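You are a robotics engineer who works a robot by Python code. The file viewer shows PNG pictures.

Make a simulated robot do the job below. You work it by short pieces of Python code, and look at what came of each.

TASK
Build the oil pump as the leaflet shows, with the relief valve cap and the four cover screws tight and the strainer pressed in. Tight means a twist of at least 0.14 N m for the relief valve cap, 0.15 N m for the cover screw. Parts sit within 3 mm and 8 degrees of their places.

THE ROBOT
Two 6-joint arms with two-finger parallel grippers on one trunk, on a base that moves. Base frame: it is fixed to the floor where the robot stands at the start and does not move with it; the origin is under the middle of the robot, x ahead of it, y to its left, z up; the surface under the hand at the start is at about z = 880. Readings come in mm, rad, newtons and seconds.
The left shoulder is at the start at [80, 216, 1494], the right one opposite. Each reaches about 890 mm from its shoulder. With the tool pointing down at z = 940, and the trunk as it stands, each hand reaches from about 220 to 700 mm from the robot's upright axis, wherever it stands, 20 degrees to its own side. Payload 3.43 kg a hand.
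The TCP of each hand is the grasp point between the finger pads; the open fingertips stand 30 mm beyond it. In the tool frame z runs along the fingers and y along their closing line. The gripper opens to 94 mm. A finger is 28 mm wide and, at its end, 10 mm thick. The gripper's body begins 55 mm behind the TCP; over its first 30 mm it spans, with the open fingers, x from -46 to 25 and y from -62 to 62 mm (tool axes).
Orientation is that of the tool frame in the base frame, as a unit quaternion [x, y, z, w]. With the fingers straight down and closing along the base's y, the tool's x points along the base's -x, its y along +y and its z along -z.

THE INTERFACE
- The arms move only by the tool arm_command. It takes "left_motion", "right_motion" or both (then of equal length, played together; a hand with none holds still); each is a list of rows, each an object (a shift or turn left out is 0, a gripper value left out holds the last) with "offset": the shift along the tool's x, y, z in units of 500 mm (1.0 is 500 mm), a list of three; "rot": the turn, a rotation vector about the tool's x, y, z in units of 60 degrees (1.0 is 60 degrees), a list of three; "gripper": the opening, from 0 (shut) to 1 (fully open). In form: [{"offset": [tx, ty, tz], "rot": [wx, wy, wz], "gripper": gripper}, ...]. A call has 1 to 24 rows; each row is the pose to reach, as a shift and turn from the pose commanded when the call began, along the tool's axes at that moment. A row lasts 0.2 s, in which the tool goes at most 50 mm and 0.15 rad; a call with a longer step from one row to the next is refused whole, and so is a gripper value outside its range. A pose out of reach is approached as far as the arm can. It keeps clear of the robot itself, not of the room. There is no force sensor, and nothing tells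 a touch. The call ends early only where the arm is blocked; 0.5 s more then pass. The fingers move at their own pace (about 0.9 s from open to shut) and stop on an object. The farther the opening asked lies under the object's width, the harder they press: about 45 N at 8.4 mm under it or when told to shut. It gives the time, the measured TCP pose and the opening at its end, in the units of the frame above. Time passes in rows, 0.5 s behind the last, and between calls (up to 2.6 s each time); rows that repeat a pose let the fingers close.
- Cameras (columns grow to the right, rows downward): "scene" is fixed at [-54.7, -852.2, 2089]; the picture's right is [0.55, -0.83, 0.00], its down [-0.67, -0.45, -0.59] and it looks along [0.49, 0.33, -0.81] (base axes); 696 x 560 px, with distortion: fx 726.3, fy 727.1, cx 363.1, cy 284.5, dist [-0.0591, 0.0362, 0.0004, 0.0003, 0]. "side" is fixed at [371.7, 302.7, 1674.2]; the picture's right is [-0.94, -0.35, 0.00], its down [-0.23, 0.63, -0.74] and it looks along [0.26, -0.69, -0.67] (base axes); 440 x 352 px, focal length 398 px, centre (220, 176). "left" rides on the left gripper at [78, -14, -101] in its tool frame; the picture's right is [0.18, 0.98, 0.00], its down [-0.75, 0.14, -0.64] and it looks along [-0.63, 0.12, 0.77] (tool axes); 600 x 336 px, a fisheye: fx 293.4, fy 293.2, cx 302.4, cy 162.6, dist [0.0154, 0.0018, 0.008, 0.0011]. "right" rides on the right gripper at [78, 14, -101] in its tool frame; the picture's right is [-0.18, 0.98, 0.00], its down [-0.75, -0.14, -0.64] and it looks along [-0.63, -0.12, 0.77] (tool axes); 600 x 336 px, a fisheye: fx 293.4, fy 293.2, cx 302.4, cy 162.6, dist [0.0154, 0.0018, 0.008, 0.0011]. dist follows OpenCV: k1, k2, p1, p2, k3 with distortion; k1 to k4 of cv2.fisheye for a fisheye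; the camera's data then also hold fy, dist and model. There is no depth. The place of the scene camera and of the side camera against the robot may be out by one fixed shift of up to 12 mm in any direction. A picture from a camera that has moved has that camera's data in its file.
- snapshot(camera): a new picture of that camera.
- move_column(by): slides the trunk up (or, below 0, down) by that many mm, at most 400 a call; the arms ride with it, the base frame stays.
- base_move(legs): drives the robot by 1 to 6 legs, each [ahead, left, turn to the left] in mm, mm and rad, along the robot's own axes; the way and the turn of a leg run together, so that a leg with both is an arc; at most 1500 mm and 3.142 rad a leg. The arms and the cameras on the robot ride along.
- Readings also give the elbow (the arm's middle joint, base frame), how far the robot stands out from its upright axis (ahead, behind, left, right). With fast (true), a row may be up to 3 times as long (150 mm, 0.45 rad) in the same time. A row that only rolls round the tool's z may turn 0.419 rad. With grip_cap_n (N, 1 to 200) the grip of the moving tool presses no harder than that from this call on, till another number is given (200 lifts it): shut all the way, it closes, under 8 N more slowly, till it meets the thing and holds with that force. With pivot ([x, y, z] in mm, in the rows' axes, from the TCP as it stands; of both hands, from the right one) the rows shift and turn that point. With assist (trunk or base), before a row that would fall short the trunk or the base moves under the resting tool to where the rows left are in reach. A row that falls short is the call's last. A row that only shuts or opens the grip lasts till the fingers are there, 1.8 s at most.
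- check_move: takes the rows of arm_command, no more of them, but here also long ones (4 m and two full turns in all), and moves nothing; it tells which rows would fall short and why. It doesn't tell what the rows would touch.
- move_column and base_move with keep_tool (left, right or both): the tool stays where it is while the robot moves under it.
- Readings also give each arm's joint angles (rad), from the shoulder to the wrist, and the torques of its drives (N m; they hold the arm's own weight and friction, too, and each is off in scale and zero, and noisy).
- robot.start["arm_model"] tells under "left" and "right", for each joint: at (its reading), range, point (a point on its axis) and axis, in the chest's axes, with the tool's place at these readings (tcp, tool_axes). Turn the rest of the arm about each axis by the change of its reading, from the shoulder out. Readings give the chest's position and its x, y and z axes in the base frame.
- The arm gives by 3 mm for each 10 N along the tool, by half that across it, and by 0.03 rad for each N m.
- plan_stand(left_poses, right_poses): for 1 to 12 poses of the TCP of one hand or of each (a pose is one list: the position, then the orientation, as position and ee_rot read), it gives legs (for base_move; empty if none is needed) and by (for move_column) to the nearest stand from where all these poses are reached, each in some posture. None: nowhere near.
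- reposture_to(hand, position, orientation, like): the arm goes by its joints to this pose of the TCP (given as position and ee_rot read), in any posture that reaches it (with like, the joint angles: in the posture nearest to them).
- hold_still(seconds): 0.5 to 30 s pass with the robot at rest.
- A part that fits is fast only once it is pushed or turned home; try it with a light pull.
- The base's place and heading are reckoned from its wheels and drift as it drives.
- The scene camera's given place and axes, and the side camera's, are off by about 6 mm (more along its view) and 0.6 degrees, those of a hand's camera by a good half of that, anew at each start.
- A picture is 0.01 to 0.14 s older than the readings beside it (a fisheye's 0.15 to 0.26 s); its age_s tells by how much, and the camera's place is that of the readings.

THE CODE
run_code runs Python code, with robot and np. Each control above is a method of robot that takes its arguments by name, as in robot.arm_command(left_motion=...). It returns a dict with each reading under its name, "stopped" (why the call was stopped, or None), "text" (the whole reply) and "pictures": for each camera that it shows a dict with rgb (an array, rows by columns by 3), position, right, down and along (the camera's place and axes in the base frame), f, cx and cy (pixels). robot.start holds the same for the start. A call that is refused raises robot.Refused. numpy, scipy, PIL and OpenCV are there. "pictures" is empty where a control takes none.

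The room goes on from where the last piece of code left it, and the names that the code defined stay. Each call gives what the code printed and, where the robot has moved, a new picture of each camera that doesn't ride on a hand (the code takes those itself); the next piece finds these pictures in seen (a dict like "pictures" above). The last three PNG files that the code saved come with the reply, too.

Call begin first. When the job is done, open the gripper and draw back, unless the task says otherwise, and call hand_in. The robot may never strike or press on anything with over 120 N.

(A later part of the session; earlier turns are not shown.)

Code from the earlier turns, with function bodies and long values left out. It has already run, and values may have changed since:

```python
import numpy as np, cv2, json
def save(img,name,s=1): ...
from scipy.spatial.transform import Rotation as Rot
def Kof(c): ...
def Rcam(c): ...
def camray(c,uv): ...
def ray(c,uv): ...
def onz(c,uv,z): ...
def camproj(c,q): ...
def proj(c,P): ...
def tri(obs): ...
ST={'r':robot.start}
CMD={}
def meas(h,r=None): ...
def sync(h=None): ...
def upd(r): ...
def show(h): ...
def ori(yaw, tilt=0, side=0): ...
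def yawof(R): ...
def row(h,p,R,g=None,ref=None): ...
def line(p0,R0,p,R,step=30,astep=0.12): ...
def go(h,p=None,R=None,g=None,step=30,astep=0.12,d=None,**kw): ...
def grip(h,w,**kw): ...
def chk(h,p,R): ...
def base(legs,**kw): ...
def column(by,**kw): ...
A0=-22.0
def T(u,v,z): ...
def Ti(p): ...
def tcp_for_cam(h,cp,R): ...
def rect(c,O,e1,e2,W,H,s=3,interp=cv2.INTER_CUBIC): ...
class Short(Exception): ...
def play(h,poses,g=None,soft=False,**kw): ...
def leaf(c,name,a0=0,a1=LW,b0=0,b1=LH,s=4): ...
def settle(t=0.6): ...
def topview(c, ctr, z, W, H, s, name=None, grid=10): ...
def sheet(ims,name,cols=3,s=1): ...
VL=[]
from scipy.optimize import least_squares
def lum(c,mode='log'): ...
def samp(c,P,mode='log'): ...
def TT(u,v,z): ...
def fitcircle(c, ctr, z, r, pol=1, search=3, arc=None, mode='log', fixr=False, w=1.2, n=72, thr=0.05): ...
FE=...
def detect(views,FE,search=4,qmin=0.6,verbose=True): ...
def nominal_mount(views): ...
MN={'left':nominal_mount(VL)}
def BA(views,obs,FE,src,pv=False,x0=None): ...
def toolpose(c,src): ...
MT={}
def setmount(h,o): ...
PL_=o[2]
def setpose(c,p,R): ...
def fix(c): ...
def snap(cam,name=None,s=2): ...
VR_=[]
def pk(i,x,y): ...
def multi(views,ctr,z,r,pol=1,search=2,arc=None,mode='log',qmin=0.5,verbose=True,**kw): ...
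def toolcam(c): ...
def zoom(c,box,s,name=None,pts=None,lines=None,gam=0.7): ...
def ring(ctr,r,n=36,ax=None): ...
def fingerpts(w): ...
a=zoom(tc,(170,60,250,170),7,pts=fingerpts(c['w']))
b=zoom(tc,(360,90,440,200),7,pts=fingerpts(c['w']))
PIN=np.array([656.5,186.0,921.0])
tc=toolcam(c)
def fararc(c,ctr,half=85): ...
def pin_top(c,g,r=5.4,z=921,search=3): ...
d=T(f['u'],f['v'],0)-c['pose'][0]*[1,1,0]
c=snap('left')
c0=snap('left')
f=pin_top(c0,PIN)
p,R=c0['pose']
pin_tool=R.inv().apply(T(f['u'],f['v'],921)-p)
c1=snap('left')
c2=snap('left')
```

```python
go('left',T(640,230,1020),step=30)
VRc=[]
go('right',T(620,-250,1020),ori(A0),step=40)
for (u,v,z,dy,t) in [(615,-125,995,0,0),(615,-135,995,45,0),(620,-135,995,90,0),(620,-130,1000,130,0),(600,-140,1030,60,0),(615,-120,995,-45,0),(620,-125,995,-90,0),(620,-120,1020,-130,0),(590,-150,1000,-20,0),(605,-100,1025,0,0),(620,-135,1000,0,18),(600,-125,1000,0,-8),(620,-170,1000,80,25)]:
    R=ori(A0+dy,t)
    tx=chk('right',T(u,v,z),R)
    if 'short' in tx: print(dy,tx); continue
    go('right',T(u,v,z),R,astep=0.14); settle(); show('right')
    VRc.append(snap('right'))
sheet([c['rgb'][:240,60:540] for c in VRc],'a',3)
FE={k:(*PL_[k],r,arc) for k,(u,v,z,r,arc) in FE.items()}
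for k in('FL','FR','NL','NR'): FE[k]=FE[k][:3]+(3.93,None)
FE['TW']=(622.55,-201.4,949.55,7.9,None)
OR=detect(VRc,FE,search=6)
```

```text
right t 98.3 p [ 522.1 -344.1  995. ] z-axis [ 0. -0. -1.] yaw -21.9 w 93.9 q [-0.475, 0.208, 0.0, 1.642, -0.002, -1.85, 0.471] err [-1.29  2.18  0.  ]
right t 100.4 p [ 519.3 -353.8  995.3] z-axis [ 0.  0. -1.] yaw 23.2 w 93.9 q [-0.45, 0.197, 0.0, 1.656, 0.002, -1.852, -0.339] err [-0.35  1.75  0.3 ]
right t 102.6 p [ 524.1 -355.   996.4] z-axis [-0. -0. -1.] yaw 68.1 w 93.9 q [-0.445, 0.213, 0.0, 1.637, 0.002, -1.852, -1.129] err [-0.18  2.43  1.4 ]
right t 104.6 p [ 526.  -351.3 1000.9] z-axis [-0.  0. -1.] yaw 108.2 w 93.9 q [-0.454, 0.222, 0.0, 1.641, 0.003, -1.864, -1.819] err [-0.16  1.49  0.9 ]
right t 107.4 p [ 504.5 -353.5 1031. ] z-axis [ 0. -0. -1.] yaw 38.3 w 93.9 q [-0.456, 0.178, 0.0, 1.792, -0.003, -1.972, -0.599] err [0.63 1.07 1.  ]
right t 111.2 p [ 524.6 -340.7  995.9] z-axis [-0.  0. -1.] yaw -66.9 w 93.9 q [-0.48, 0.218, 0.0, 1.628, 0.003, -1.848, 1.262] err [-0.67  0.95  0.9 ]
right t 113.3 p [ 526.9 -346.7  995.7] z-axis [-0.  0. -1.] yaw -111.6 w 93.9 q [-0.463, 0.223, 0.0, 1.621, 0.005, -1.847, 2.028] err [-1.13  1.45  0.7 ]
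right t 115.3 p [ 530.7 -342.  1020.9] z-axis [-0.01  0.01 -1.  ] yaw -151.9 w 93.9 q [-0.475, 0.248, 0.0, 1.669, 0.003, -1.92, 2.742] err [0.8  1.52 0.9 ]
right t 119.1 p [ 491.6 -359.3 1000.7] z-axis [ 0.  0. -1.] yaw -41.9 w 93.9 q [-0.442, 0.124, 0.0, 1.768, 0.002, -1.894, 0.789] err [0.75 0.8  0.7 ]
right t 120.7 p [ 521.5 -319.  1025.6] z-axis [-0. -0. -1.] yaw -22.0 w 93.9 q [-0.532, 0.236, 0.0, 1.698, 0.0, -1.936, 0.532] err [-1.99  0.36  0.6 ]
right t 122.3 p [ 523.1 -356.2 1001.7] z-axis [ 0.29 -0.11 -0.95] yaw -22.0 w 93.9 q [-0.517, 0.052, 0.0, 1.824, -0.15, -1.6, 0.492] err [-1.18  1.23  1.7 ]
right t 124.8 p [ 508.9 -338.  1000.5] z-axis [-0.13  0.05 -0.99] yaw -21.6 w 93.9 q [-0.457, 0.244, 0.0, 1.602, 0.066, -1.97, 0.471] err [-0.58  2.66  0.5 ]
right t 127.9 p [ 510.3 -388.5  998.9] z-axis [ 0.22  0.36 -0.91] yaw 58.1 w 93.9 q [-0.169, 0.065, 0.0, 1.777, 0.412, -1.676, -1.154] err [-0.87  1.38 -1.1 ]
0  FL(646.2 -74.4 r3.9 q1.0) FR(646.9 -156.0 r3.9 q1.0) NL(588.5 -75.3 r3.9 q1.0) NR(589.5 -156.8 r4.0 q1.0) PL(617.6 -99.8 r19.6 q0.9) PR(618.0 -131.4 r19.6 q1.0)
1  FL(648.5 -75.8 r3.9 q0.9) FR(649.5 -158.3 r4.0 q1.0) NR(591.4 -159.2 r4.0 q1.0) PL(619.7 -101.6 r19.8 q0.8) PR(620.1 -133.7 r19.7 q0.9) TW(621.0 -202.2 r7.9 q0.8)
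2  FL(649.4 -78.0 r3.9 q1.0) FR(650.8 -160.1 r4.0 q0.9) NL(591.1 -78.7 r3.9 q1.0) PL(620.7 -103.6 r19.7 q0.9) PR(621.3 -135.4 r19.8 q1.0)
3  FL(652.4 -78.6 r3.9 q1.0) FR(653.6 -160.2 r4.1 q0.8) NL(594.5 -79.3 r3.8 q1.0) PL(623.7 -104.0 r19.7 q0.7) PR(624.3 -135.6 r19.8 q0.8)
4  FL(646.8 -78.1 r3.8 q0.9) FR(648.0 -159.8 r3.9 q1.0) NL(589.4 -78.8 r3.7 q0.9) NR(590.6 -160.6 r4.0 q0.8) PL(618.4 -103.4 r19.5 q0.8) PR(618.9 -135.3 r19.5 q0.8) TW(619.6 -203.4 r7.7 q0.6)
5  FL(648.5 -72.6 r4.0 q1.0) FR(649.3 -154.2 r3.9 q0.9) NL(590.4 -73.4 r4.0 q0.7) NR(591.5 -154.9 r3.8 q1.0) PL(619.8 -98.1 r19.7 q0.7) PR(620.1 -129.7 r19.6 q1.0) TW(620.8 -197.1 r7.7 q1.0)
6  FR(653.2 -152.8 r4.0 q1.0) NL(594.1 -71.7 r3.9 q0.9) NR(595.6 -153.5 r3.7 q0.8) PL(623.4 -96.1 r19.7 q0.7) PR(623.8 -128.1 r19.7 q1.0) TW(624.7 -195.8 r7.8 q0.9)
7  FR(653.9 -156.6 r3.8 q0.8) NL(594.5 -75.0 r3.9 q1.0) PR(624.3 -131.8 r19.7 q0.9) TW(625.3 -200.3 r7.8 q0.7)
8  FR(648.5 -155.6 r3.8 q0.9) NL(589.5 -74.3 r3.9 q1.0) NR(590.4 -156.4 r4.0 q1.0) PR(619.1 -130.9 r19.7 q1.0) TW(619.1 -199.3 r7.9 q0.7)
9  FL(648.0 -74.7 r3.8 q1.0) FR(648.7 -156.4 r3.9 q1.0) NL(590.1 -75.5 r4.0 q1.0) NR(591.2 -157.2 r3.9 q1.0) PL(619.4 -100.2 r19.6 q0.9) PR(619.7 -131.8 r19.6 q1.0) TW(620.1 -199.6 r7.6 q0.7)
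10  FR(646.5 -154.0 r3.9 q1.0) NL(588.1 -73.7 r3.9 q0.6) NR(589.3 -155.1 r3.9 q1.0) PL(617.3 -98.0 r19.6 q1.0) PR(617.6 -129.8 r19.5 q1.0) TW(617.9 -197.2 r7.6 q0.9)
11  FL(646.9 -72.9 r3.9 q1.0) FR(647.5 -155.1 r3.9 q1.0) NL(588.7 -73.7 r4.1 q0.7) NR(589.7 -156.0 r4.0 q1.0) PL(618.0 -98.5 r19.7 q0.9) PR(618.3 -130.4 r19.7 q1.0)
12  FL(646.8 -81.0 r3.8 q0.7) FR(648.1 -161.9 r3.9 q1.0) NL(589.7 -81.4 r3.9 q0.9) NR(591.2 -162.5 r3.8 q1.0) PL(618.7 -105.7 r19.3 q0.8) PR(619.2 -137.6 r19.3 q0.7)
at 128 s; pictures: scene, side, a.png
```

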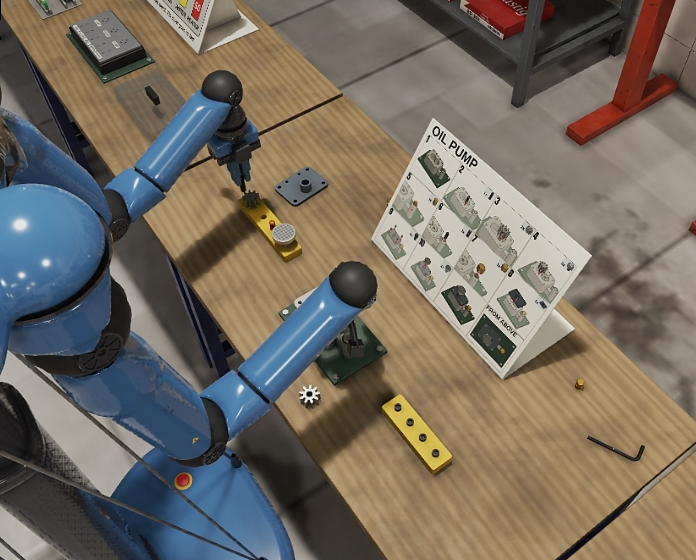

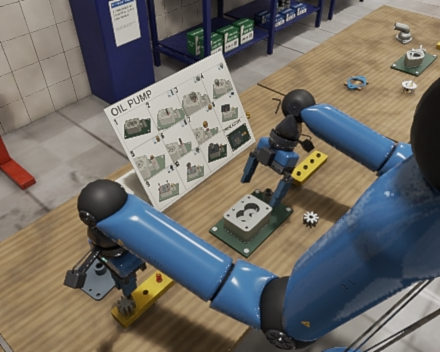

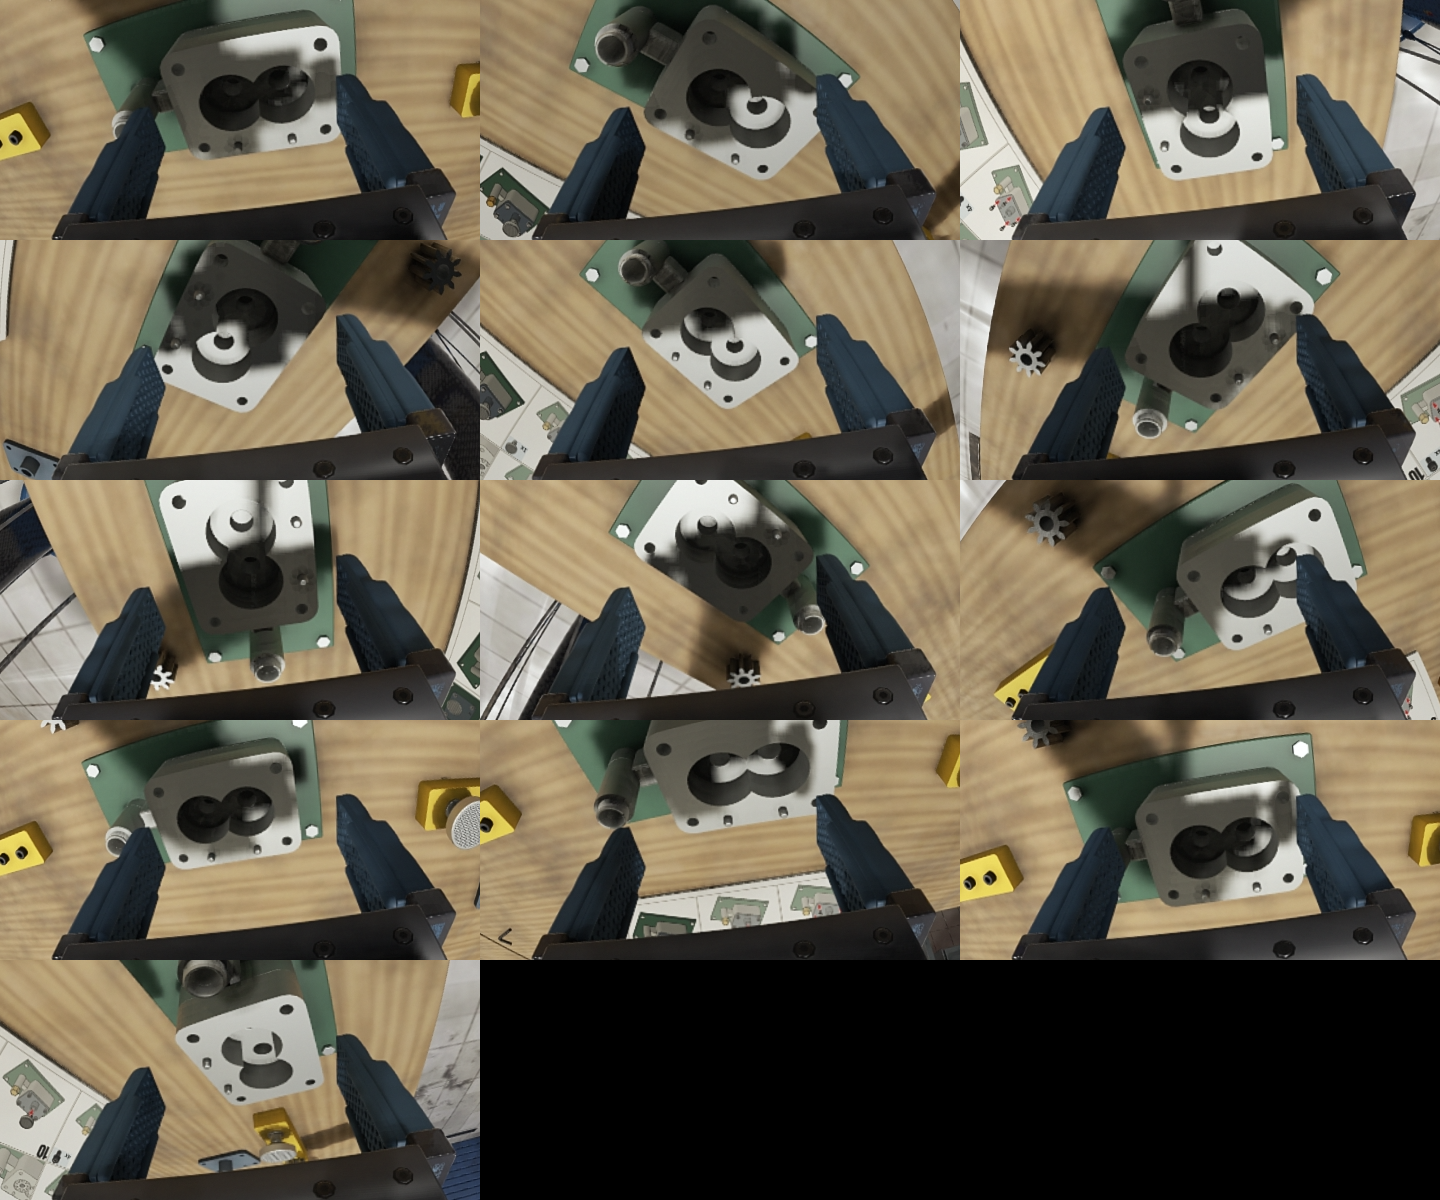

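```python
MN['right']=nominal_mount(VRc); print(MN['right'][0],MN['right'][2])
o=BA(VRc,OR,FE,'avg',True); print(o[2]); print(o[3].std(0))
OL2=detect(VL,FE,search=1.5,verbose=False)
views=VL+VRc; obs=OL2+[(i+len(VL),k,uv,f) for i,k,uv,f in OR]
keys=list(FE); tp=[toolpose(c,'avg') for c in views]
def unp(x):
    P={k:np.r_[x[12+2*j:14+2*j],x[26] if k!='TW' else x[27]] for j,k in enumerate(keys)}
    return {'left':x[:6],'right':x[6:12]},P,x[28:].reshape(-1,6)
def fj(x):
    D,P,dv=unp(x);out=[];cams=[]
    for i,(p,R) in enumerate(tp):
        h=views[i]['hand'];m,Rm,_=MN[h]
        p=p+dv[i,:3]; R=Rot.from_rotvec(dv[i,3:]/1000)*R
        cams.append((p+R.apply(m+D[h][:3]),(R*Rot.from_rotvec(D[h][3:]/1000)*Rm).as_matrix()))
    PP={k:T(*P[k]) for k in P}
    for i,k,uv,ff in obs:
        cp,Rc=cams[i]; out+=list((camproj(views[i],((PP[k]-cp)@Rc)[None])[0]-uv)/0.12)
    for h in D: out+=list(D[h]/[3.5,3.5,3.5,6,6,6])
    out+=list((dv/[.35,.35,.35,1.5,1.5,1.5]).ravel())
    return np.array(out)
x=np.r_[np.zeros(12),np.array([FE[k][:2] for k in keys]).ravel(),937.5,949.5,np.zeros(6*len(views))]
s=least_squares(fj,x,loss='soft_l1',f_scale=2); D,P,dv=unp(s.x)
print(D,P,np.sqrt(np.mean(s.fun[:2*len(obs)]**2))*.12,dv.std(0),dv[:12].mean(0),dv[12:].mean(0),sep='\n')
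print(np.sqrt(np.diag(np.linalg.pinv(s.jac.T@s.jac)))[:28])
```

```text
[ 77.63  14.27 -99.92] [1.01 1.02 0.64]
avg pv True rms px 0.084 dm [-2.99 -0.23  0.85] dr [ 6.13 -1.55 -1.75] sd [0.61 0.44 1.21 1.27 1.28 3.93 0.33 0.41 0.93]
{'FL': array([649.65, -75.22, 937.26]), 'FR': array([ 651.02, -157.03,  937.13]), 'NL': array([591.75, -76.23, 937.41]), 'NR': array([ 593.21, -158.02,  937.09]), 'PL': array([ 621.11, -100.72,  937.25]), 'PR': array([ 621.64, -132.51,  937.2 ]), 'TW': array([ 622.68, -200.81,  948.67])}
[0.28 0.51 0.29 0.39 0.31 0.6 ]
{'left': array([-0.09, -1.  , -0.92, -1.1 , -3.84,  2.1 ]), 'right': array([-2.56, -0.14, -0.11,  7.4 , -1.26, -3.33])}
{'FL': array([649.64, -75.09, 937.36]), 'FR': array([ 651.1 , -157.31,  937.36]), 'NL': array([591.44, -76.16, 937.36]), 'NR': array([ 593.  , -158.36,  937.36]), 'PL': array([ 620.98, -100.77,  937.36]), 'PR': array([ 621.56, -132.71,  937.36]), 'TW': array([ 622.73, -201.13,  949.14])}
0.08338473271425284
[0.28 0.45 0.3  0.58 0.45 0.83]
[ 0.12  0.03 -0.02  0.1  -0.07  0.02]
[-0.12 -0.09  0.01 -0.33  0.08 -0.01]
[0.35 0.3  0.73 1.03 0.99 2.54 0.36 0.32 0.73 0.97 0.91 2.55 0.2  0.23 0.18 0.18 0.17 0.21 0.15 0.16 0.11 0.13 0.1  0.1  0.22 0.3  0.69 0.67]
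at 128 s; pictures: none, as the robot has not moved
```

```python
for h in D: setmount(h,(D[h][:3],D[h][3:]))
FE={k:(*P[k],)+FE[k][3:] for k in keys}
FE['PL']=FE['PL'][:3]+(19.8,(-40,220));FE['PR']=FE['PR'][:3]+(19.8,(140,400));FE['TW']=FE['TW'][:3]+(7.85,None)
for i,c in enumerate(views):
    fix(c); p,R=c['pose']; setpose(c,p+dv[i,:3],Rot.from_rotvec(dv[i,3:]/1000)*R)
ZT=FE['PL'][2]; ZF=ZT-24.2
def locate(c,feat=None,search=3,qmin=0.55,sp=0.6,sr=2.0,verbose=True):
    feat=feat or FE
    fix(c); p0,R0=c['pose']; m,Rm=MT[c['hand']]
    if 'OFF' in globals() and OFF is not None: p0,R0=OFF[1].apply(p0)+OFF[0],OFF[1]*R0; setpose(c,p0,R0)
    x=np.zeros(6)
    for srch in(search,0.8):
        ob=detect([c],feat,srch,qmin,False)
        if len(ob)<2:
            print('locate: too few',[o[1] for o in ob]); c['n']=len(ob); return c
        def f(x):
            p=p0+x[:3];R=Rot.from_rotvec(x[3:]/1000)*R0;cp=p+R.apply(m);Rc=(R*Rm).as_matrix()
            e=[(camproj(c,((T(*feat[k][:3])-cp)@Rc)[None])[0]-uv)/(0.15/ff['q']**2) for _,k,uv,ff in ob]
            return np.r_[np.ravel(e),x/[sp,sp,sp,sr,sr,sr]]
        s=least_squares(f,x,loss='soft_l1',f_scale=1.5); x=s.x
        setpose(c,p0+x[:3],Rot.from_rotvec(x[3:]/1000)*R0)
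    c['n']=len(ob)
    if verbose: print('locate',c['hand'],[o[1] for o in ob],'corr',x,'res %.2f'%np.abs(s.fun[:-6]*.15).max(),'tcp',Ti(c['pose'][0]))
    return c
OFF=None
def bodylines(): 
    return [ring(T(*v[:3]),v[3],24) for v in FE.values()]
go('right',T(650,-300,1000),ori(A0+25),g=0)
go('right',T(650,-300,965))
go('left',T(635,30,1030),ori(A0-45),step=35)
go('left',T(FE['PR'][0],FE['PR'][1],1010),ori(A0),step=35); settle(); show('left')
cl=locate(snap('left'));cr=locate(snap('right','r'))
def around(c,P,w,h): 
    q=proj(c,P); return (q[0]-w/2,q[1]-h/2,q[0]+w/2,q[1]+h/2)
zoom(cl,around(cl,T(621,-130,945),220,160),5,'a',lines=bodylines());zoom(cr,around(cr,T(621,-130,950),180,140),6,'b',lines=bodylines());
```

```text
left t 135.2 p [ 527.9 -356.1 1009.6] z-axis [ 0.  0. -1.] yaw -22.4 w 10.5 q [-0.564, 0.307, 0.0, 1.548, -0.002, -1.855, 0.559] err [ 1.32 -0.21 -0.4 ]
locate left ['FL', 'FR', 'NL', 'NR', 'PL', 'PR', 'TW'] corr [-0.41  0.17 -0.32 -0.25  0.19 -0.09] res 0.17 tcp [ 622.38 -131.78 1009.3 ]
locate right ['FL', 'FR', 'NR', 'PL', 'TW'] corr [ 0.49 -0.28 -0.15 -0.33  0.36 -1.77] res 0.16 tcp [ 648.66 -299.44  964.19]
at 135 s; pictures: scene, side, r.png, a.png, b.png
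```

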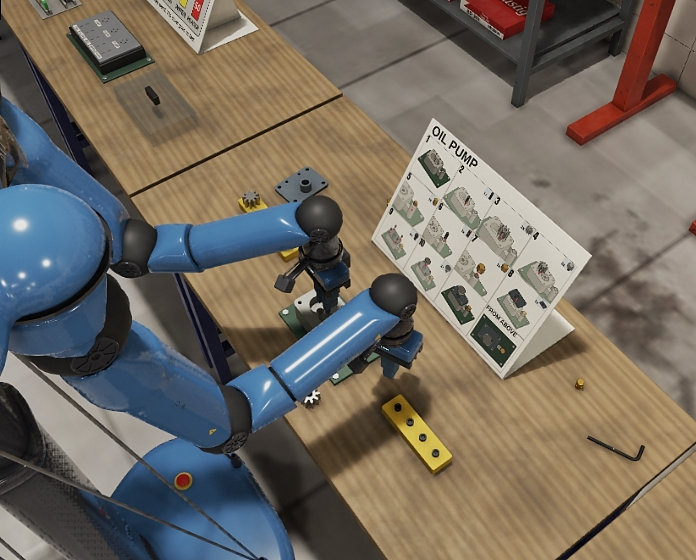

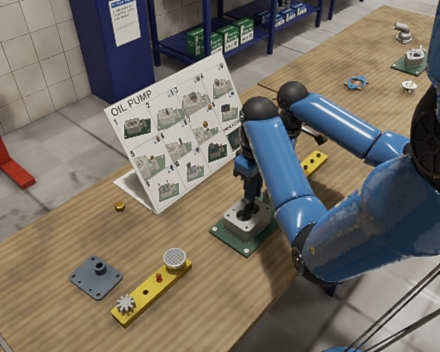

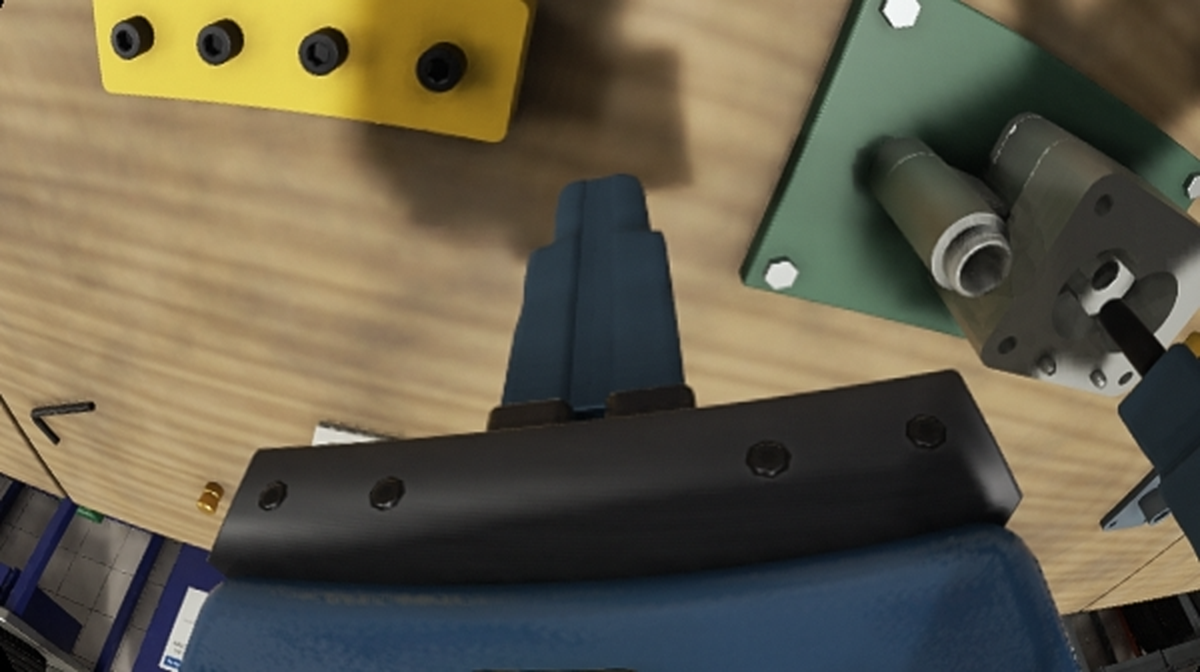

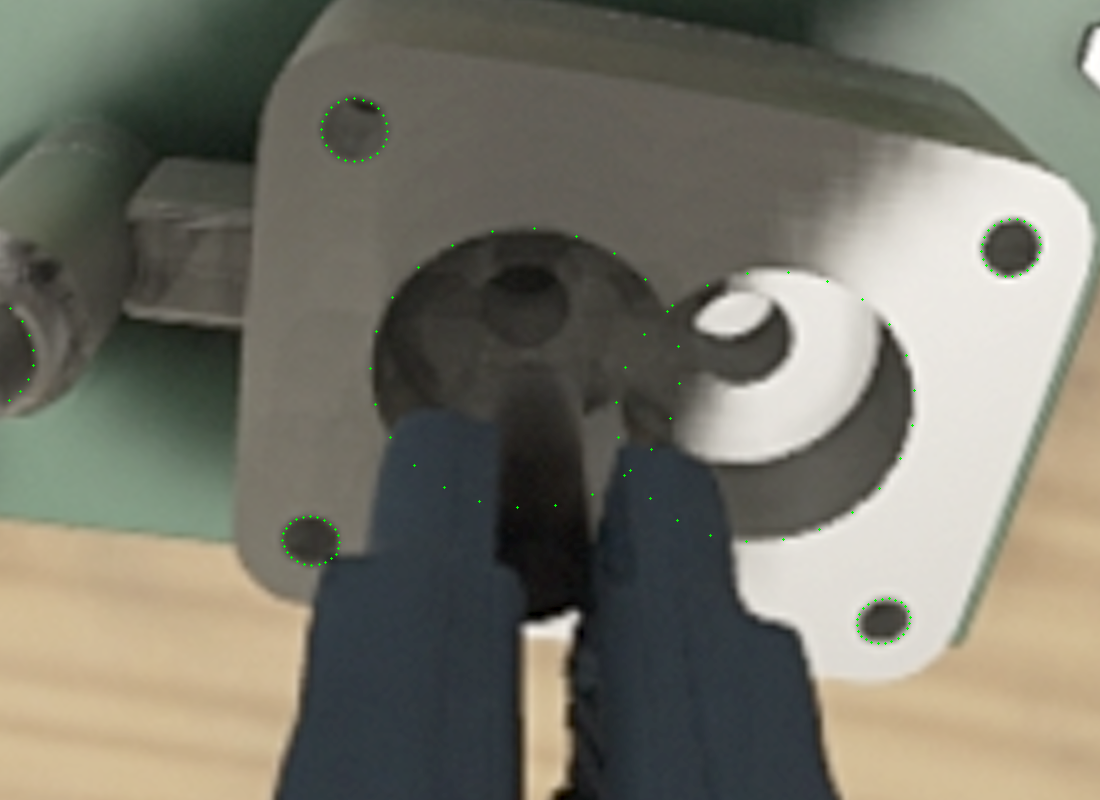

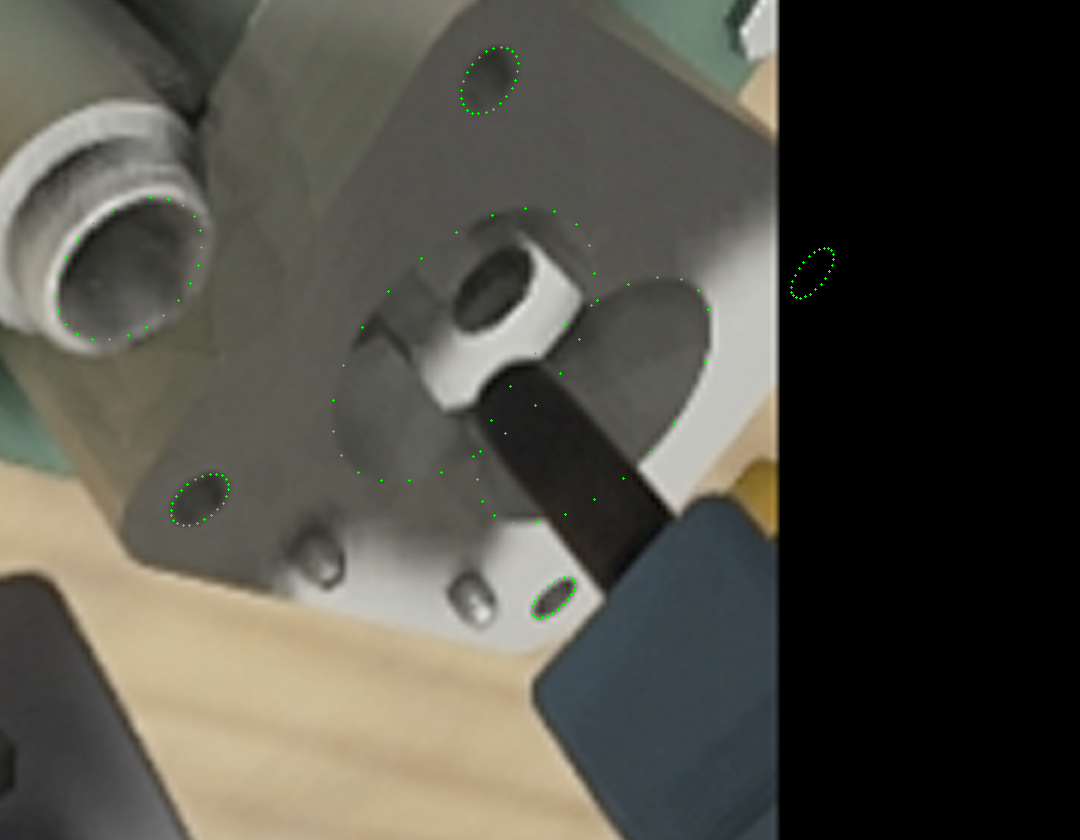

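```python
def sideview(c,ctr,z0,z1,W=40,s=12,name=None,r=None,gam=0.6):
    P=T(ctr[0],ctr[1],0); d=P-c['position']; d[2]=0; d/=np.linalg.norm(d); e=np.array([d[1],-d[0],0])
    im=rect(c,P-e*W/2+[0,0,z1],e,np.array([0,0,-1.]),W,z1-z0,s)
    im=(255*(im/255.)**gam).astype(np.uint8).copy()
    for x in [0]+([] if r is None else [-r,r]):
        X=int(round((W/2+x)*s))
        im[::6,X]=(255,0,0); im[1::6,X]=(255,0,0)
    for z in np.arange(np.ceil(z0/5)*5,z1,5):
        y=int(round((z1-z)*s)); cv2.line(im,(0,y),(10,y),(255,0,0),1); cv2.putText(im,'%d'%z,(12,y+4),0,0.4,(255,0,0),1)
    cv2.putText(im,'right=(%.2f,%.2f)'%tuple(Ti(e)[:2]),(60,14),0,0.45,(0,0,255),1)
    if name: save(im,name+'.png')
    return im
def band(c,ctr,zs,r,pol=1,mode='log',sr=2.5):
    # centre and half width of an upright dark(pol=1)/bright(-1) band at heights zs
    P=T(ctr[0],ctr[1],0); d=P-c['position']; d[2]=0; d/=np.linalg.norm(d); e=np.array([d[1],-d[0],0]); out=[]
    for z in zs:
        ed=[]
        for sg in(-1,1):
            t=np.arange(r-sr,r+sr,0.05)
            pr=np.mean([samp(c,P+sg*t[:,None]*e+[0,0,z+dz],mode) for dz in(-1,-.5,0,.5,1)],0)
            if mode in('log','blue'): pr=np.exp(pr)
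            g=(pr[12:]-pr[:-12]); g=np.abs(g) if pol==0 else g*pol; tt=t[6:-6]; k=np.nanargmax(g); w=np.clip(g-.6*g[k],0,None)*(abs(tt-tt[k])<.8); ed.append(sg*np.nansum(w*tt)/np.nansum(w))
        out.append((z,(ed[0]+ed[1])/2,(ed[1]-ed[0])/2))
    return np.array(out),Ti(e)[:2]
H=FE['PR'][:2]
sheet([sideview(c,H,930,1000,r=5.4) for c in(cl,cr)],'a',2)
print(*band(cr,H,[952,956,960,964,968,972],5.4),sep='\n'); print(*band(c2 and cl,H,[952,956,960,964,968,972],5.4),sep='\n')
```

```text
[[952.    -0.31   5.6 ]
 [956.    -0.33   5.59]
 [960.    -0.21   5.78]
 [964.    -0.32   5.89]
 [968.    -0.32   5.89]
 [972.    -0.22   5.76]]
[ 0.97 -0.24]
[[952.    -1.5    4.89]
 [956.    -1.59   4.92]
 [960.    -1.62   4.95]
 [964.    -1.58   4.91]
 [968.    -1.65   4.98]
 [972.    -1.68   5.08]]
[ 0.18 -0.98]
at 135 s; pictures: a.png
```

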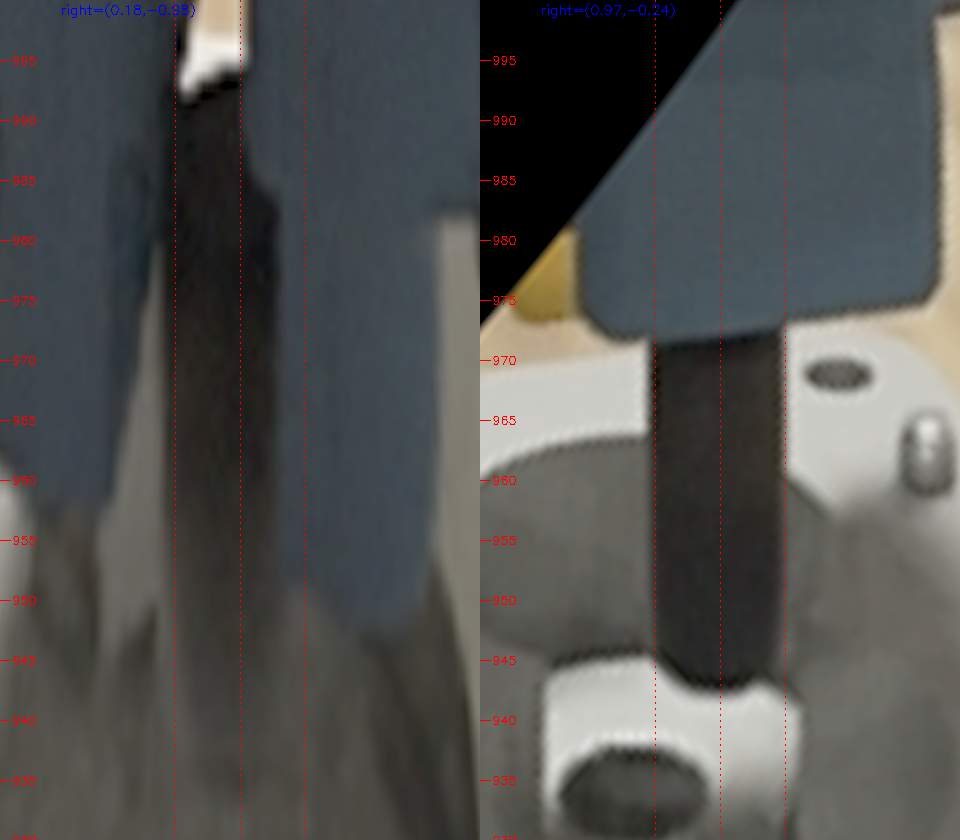

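```python
def servo(h,tgt,tol=0.3,n=4,feat=None,z=True,loc=None):
    # tgt: wanted true TCP in table coords
    for i in range(n):
        c=(loc or locate)(snap(h),feat,verbose=False); e=np.array(tgt,float)-Ti(c['pose'][0])
        if not z: e[2]=0
        print(' servo n',c.get('n'),'err',e)
        if c.get('n',0)<2 or (np.hypot(*e[:2])<tol and abs(e[2])<0.7) or i==n-1: return c
        go(h,d=T(*e)); 
    return c
def status(h,feat=None):
    c=locate(snap(h),feat,verbose=False); r=ST['r']
    print(' true',Ti(c['pose'][0]),'n',c['n'],'true-cmd',Ti(c['pose'][0]-CMD[h][0]),'w',r[h+'_width'],'tq',r[h+'_joint torques']); return c
tg=np.array([H[0]+0.93,H[1]+0.1,980.])
go('left',d=T(*(tg-Ti(cl['pose'][0]))),step=8)
c=servo('left',tg)
c=status('left')
cr=locate(snap('right'))
sheet([sideview(k,H,900,970,r=5.7) for k in(c,cr)],'a',2)
```

```text
servo n 7 err [-0.13  0.27 -1.08]
 servo n 6 err [-0.41  0.91  0.93]
 servo n 6 err [-0.52  0.44  0.72]
 servo n 7 err [ 1.   -0.68  0.11]
 true [ 621.48 -131.93  979.89] n 7 true-cmd [ 0.88 -0.02 -1.38] w 10.5 tq [-1.03, 13.45, 1.79, 6.6, -0.24, -0.06, -0.05]
locate right ['FR', 'NR', 'TW'] corr [ 0.35 -0.49 -0.13  0.58  0.17 -1.3 ] res 0.10 tcp [ 648.66 -299.56  964.22]
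at 138 s; pictures: scene, side, a.png
```

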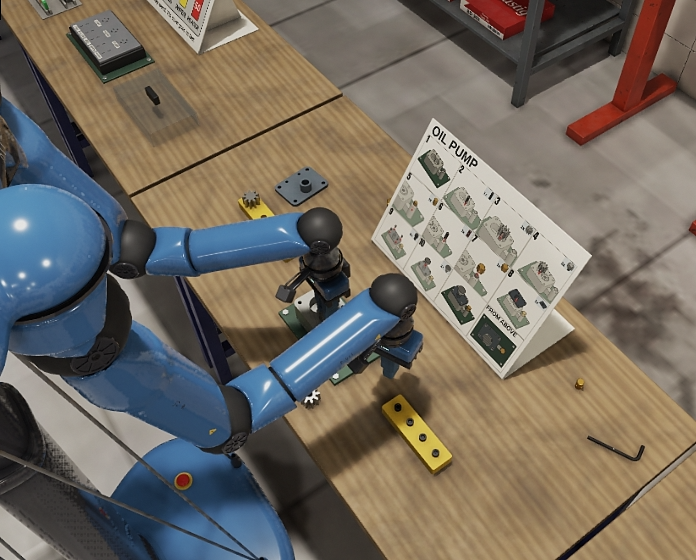

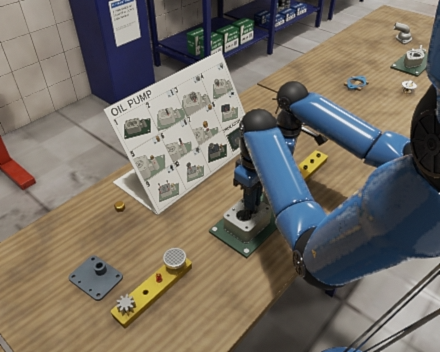

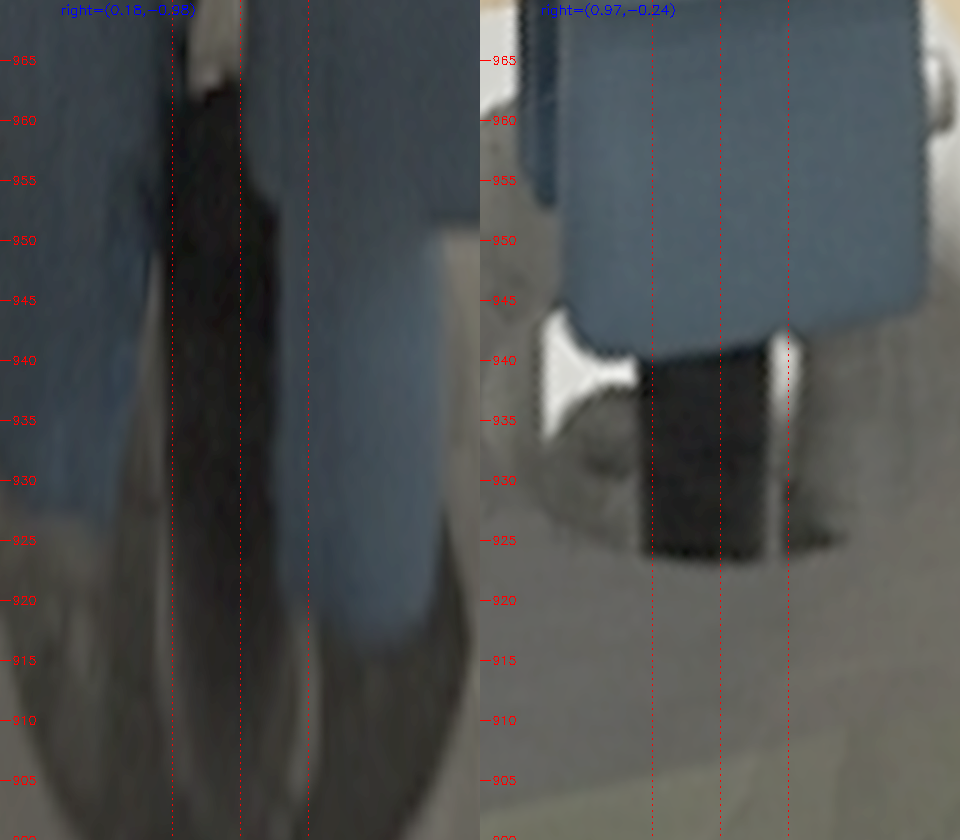

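```python
def tr(h,tag,feat=None):
    c=locate(snap(h),feat,verbose=False); r=ST['r']
    print(tag,'t',r['time_s'],'true',Ti(c['pose'][0]),'n',c['n'],'true-cmd',Ti(c['pose'][0]-CMD[h][0]),'rot',(c['pose'][1]*CMD[h][1].inv()).as_rotvec()*1000,'q',r[h+'_joint angles'],r['chest position']); return c
tr('left','now');settle(1);tr('left','settle');
go('left');tr('left','zero');go('left');tr('left','zero')
for i in range(4): go('left',d=T(0.4,0,0));tr('left','+u')
for i in range(4): go('left',d=T(0,-0.4,0));tr('left','-v')
for i in range(3): go('left',d=T(0,0,1));tr('left','+z')
for i in range(3): go('left',d=T(0,0,-1));tr('left','-z')
settle(2);tr('left','settle');
```

```text
now t 137.9 true [ 621.49 -131.94  979.87] n 6 true-cmd [ 0.89 -0.02 -1.4 ] rot [ 0.19 -1.46 -6.7 ] q [-0.564, 0.293, 0.0, 1.478, -0.002, -1.772, 0.559] [104.0, -151.6, 1495.8]
settle t 138.9 true [ 621.11 -131.52  981.09] n 6 true-cmd [ 0.51  0.4  -0.18] rot [ 0.65 -1.13 -6.66] q [-0.564, 0.293, 0.0, 1.478, -0.002, -1.773, 0.559] [104.0, -151.5, 1495.8]
zero t 139.2 true [ 621.11 -131.52  981.08] n 6 true-cmd [ 0.51  0.39 -0.18] rot [ 0.56 -1.15 -6.65] q [-0.564, 0.293, 0.0, 1.478, -0.002, -1.773, 0.559] [104.0, -151.5, 1495.8]
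zero t 139.5 true [ 621.09 -131.52  981.1 ] n 6 true-cmd [ 0.49  0.39 -0.17] rot [ 0.65 -1.16 -6.5 ] q [-0.564, 0.293, 0.0, 1.478, -0.002, -1.773, 0.559] [104.0, -151.5, 1495.8]
+u t 140.3 true [ 621.84 -130.63  980.65] n 7 true-cmd [ 0.84  1.29 -0.62] rot [ 0.45 -0.89 -6.62] q [-0.562, 0.293, 0.0, 1.478, -0.002, -1.773, 0.557] [104.0, -151.5, 1495.8]
+u t 140.9 true [ 621.75 -131.09  981.31] n 6 true-cmd [0.35 0.82 0.04] rot [ 0.59 -0.72 -6.42] q [-0.562, 0.295, 0.0, 1.477, -0.002, -1.772, 0.557] [104.0, -151.5, 1495.8]
+u t 141.1 true [ 621.91 -131.1   980.92] n 7 true-cmd [ 0.11  0.82 -0.34] rot [ 0.64 -0.48 -6.73] q [-0.562, 0.295, 0.0, 1.475, -0.002, -1.772, 0.557] [104.0, -151.6, 1495.8]
+u t 141.6 true [ 622.49 -131.46  980.65] n 7 true-cmd [ 0.28  0.45 -0.62] rot [ 0.55 -0.82 -6.2 ] q [-0.562, 0.298, 0.0, 1.473, -0.002, -1.772, 0.557] [104.0, -151.6, 1495.8]
-v t 141.9 true [ 623.06 -131.84  981.6 ] n 7 true-cmd [0.86 0.48 0.33] rot [ 1.13 -0.98 -6.4 ] q [-0.562, 0.298, 0.0, 1.473, -0.002, -1.772, 0.557] [103.9, -151.5, 1495.8]
-v t 142.2 true [ 622.97 -131.79  981.65] n 7 true-cmd [0.77 0.93 0.38] rot [ 1.18 -1.05 -6.37] q [-0.562, 0.298, 0.0, 1.473, -0.002, -1.772, 0.557] [104.0, -151.5, 1495.8]
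-v t 142.5 true [ 622.99 -131.79  981.57] n 7 true-cmd [0.78 1.33 0.3 ] rot [ 1.07 -1.15 -6.38] q [-0.562, 0.298, 0.0, 1.473, -0.002, -1.772, 0.557] [104.0, -151.5, 1495.8]
-v t 142.9 true [ 622.96 -131.74  981.6 ] n 7 true-cmd [0.76 1.78 0.33] rot [ 0.56 -0.58 -6.55] q [-0.565, 0.298, 0.0, 1.47, -0.002, -1.77, 0.559] [104.0, -151.5, 1495.8]
+z t 143.2 true [ 622.55 -132.65  981.11] n 7 true-cmd [ 0.35  0.86 -1.16] rot [ 0.26 -0.71 -6.5 ] q [-0.564, 0.298, 0.0, 1.47, -0.002, -1.77, 0.559] [103.9, -151.6, 1495.8]
+z t 143.7 true [ 622.37 -132.96  981.34] n 7 true-cmd [ 0.17  0.55 -1.93] rot [ 0.16 -1.75 -6.23] q [-0.567, 0.3, 0.0, 1.475, -0.002, -1.775, 0.562] [103.9, -151.6, 1495.8]
+z t 144.4 true [ 622.47 -133.68  983.32] n 7 true-cmd [ 0.27 -0.16 -0.95] rot [ 0.48 -0.41 -6.81] q [-0.565, 0.298, 0.0, 1.48, -0.002, -1.778, 0.56] [104.0, -151.6, 1495.8]
-z t 144.7 true [ 621.93 -133.17  983.88] n 6 true-cmd [-0.27  0.34  0.61] rot [ 1.06 -0.16 -6.86] q [-0.565, 0.298, 0.0, 1.477, -0.002, -1.777, 0.56] [103.9, -151.5, 1495.8]
-z t 145.0 true [ 622.17 -133.2   983.37] n 6 true-cmd [-0.04  0.32  1.1 ] rot [ 0.71 -0.61 -6.57] q [-0.565, 0.298, 0.0, 1.473, -0.002, -1.773, 0.56] [104.0, -151.6, 1495.8]
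-z t 145.4 true [ 622.42 -133.24  981.95] n 5 true-cmd [0.21 0.28 0.68] rot [ 0.97 -0.34 -6.3 ] q [-0.565, 0.3, 0.0, 1.47, -0.002, -1.772, 0.56] [103.9, -151.5, 1495.8]
settle t 147.4 true [ 622.72 -133.32  981.13] n 6 true-cmd [ 0.52  0.2  -0.14] rot [ 1.08 -1.13 -6.48] q [-0.565, 0.3, 0.0, 1.468, -0.002, -1.77, 0.56] [104.0, -151.5, 1495.8]
at 147 s; pictures: scene, side
```

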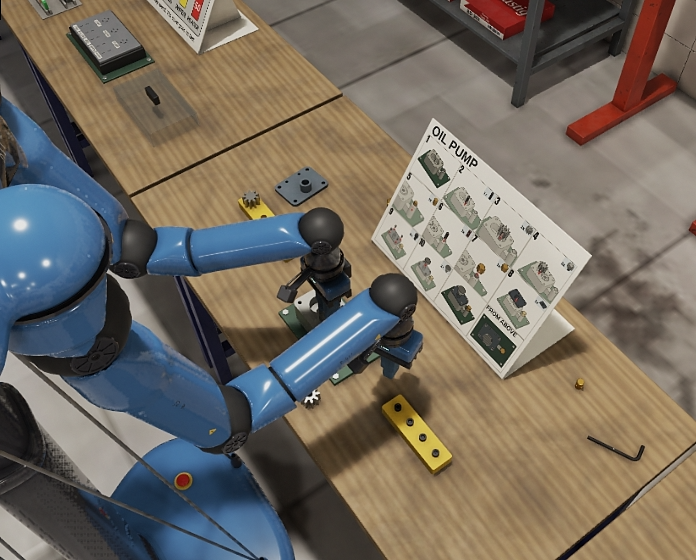

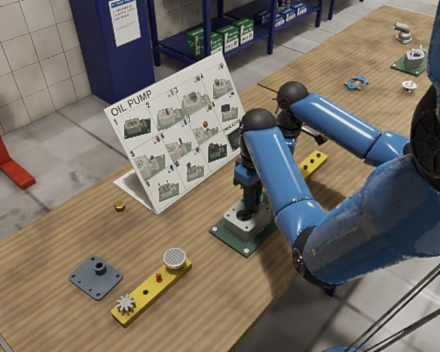

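```python
def servo(h,tgt,tol=0.45,n=4,feat=None,z=True,loc=None,gain=0.85):
    for i in range(n):
        settle(0.6)
        c=(loc or locate)(snap(h),feat,verbose=False); e=np.array(tgt,float)-Ti(c['pose'][0])
        if not z: e[2]=0
        print(' servo n',c.get('n'),'err',e)
        if c.get('n',0)<2 or (np.hypot(*e[:2])<tol and abs(e[2])<1.0) or i==n-1: return c
        go(h,d=T(*e)*gain)
def status(h,feat=None,t=0.6):
    settle(t); c=locate(snap(h),feat,verbose=False); r=ST['r']
    print(' true',Ti(c['pose'][0]),'n',c['n'],'true-cmd',Ti(c['pose'][0]-CMD[h][0]),'rot',Ti((c['pose'][1]*CMD[h][1].inv()).as_rotvec()*1000),'w',r[h+'_width'],'tq',r[h+'_joint torques']); return c
c=servo('left',tg)
for i in range(4):
    go('left',d=[0,0,-2.7],step=1); c=status('left')
    if (c['pose'][0]-CMD['left'][0])[2]>2: break
cr=locate(snap('right'))
sheet([sideview(k,H,900,970,r=5.7) for k in(c,cr)],'a',2)
```

```text
servo n 7 err [-0.24  0.71 -1.13]
 servo n 7 err [0.34 0.13 0.38]
 true [ 622.56 -132.78  976.34] n 5 true-cmd [ 0.56  0.13 -1.27] rot [ 1.07 -0.4  -6.57] w 10.5 tq [-0.91, 13.14, 1.99, 6.72, -0.23, 0.1, -0.01]
 true [ 622.14 -133.48  974.13] n 6 true-cmd [ 0.15 -0.57 -0.78] rot [ 5.76 -0.39 -6.03] w 10.5 tq [-2.17, 13.26, 2.03, 7.1, 0.35, 0.4, 0.01]
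 true [ 622.07 -133.57  971.74] n 6 true-cmd [ 0.08 -0.66 -0.47] rot [ 6.37 -2.29 -6.16] w 10.5 tq [-1.89, 13.4, 2.27, 6.8, 0.53, 0.41, -0.03]
 true [ 622.01 -133.5   968.48] n 4 true-cmd [ 0.02 -0.59 -1.03] rot [ 5.15 -0.98 -6.62] w 10.5 tq [-2.26, 13.47, 1.47, 6.92, 0.63, 0.2, 0.05]
locate right ['FR', 'NR', 'TW'] corr [ 0.19 -0.59 -0.07  1.12  0.32 -1.82] res 0.24 tcp [ 648.61 -299.34  964.37]
at 155 s; pictures: scene, side, a.png
```

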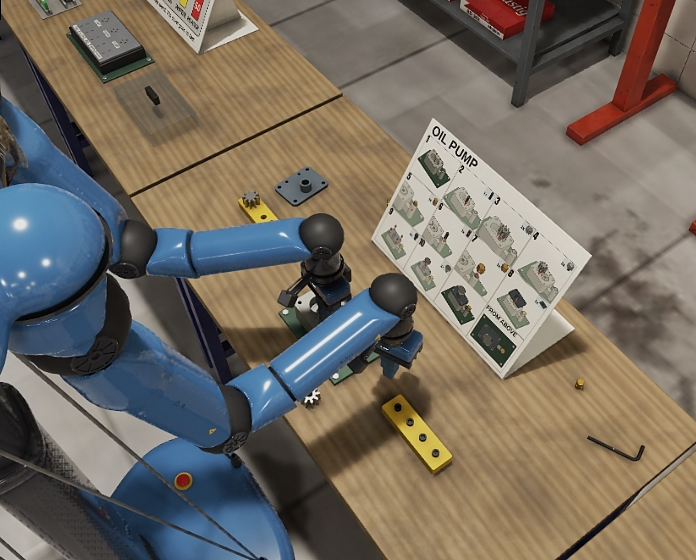

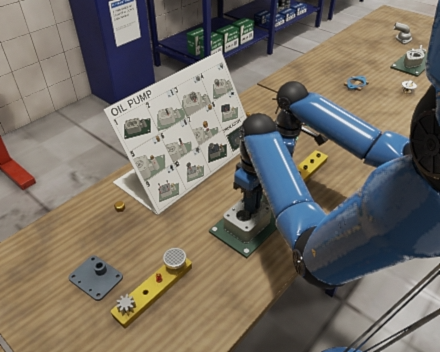

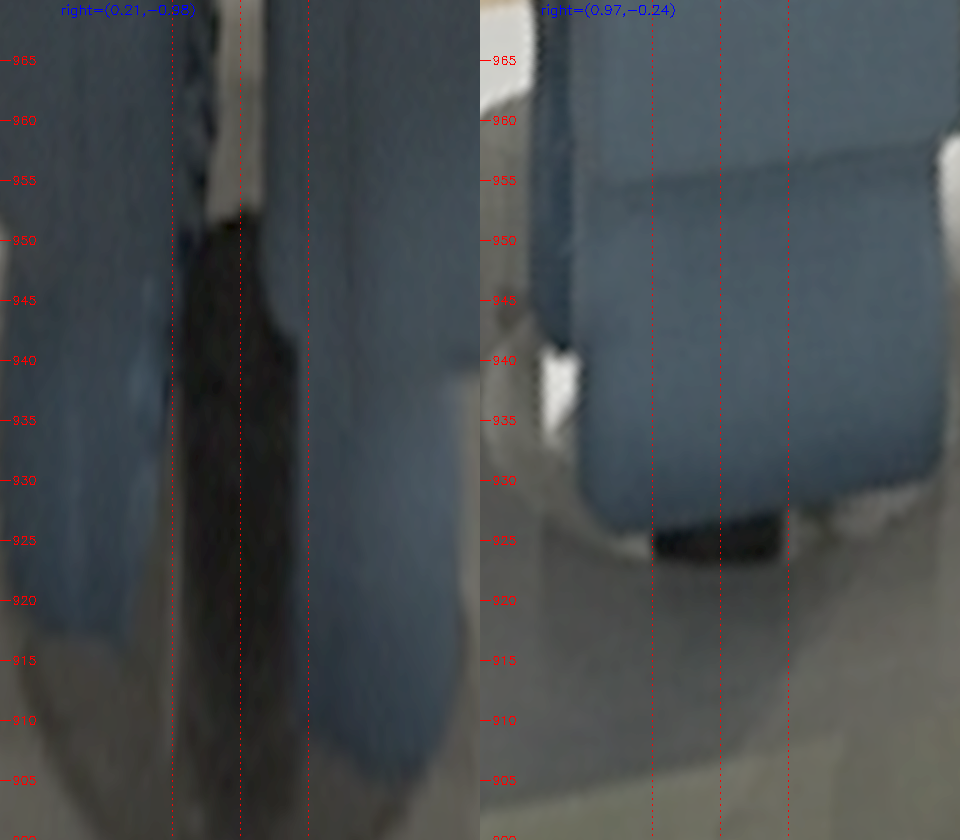

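```python
grip('left',22); settle(1)
go('left',d=[0,0,25],g=50,step=10); c=status('left')
cr=locate(snap('right'))
sheet([sideview(k,H,900,970,r=5.7) for k in(c,cr)],'a',2)
zoom(c,around(c,T(621,-120,937),200,140),5,'b',lines=[ring(T(*H,ZT),5.7)]);
```

```text
true [ 620.91 -135.08  993.52] n 5 true-cmd [-1.09 -2.17 -0.99] rot [ 5.65 -1.84 -5.85] w 49.5 tq [-1.06, 13.66, 2.06, 6.14, -0.2, 0.12, 0.02]
locate right ['FR', 'NR', 'TW'] corr [ 0.47 -0.24 -0.15 -0.44  0.74 -1.36] res 0.10 tcp [ 648.66 -299.25  964.3 ]
at 159 s; pictures: scene, side, a.png, b.png
```

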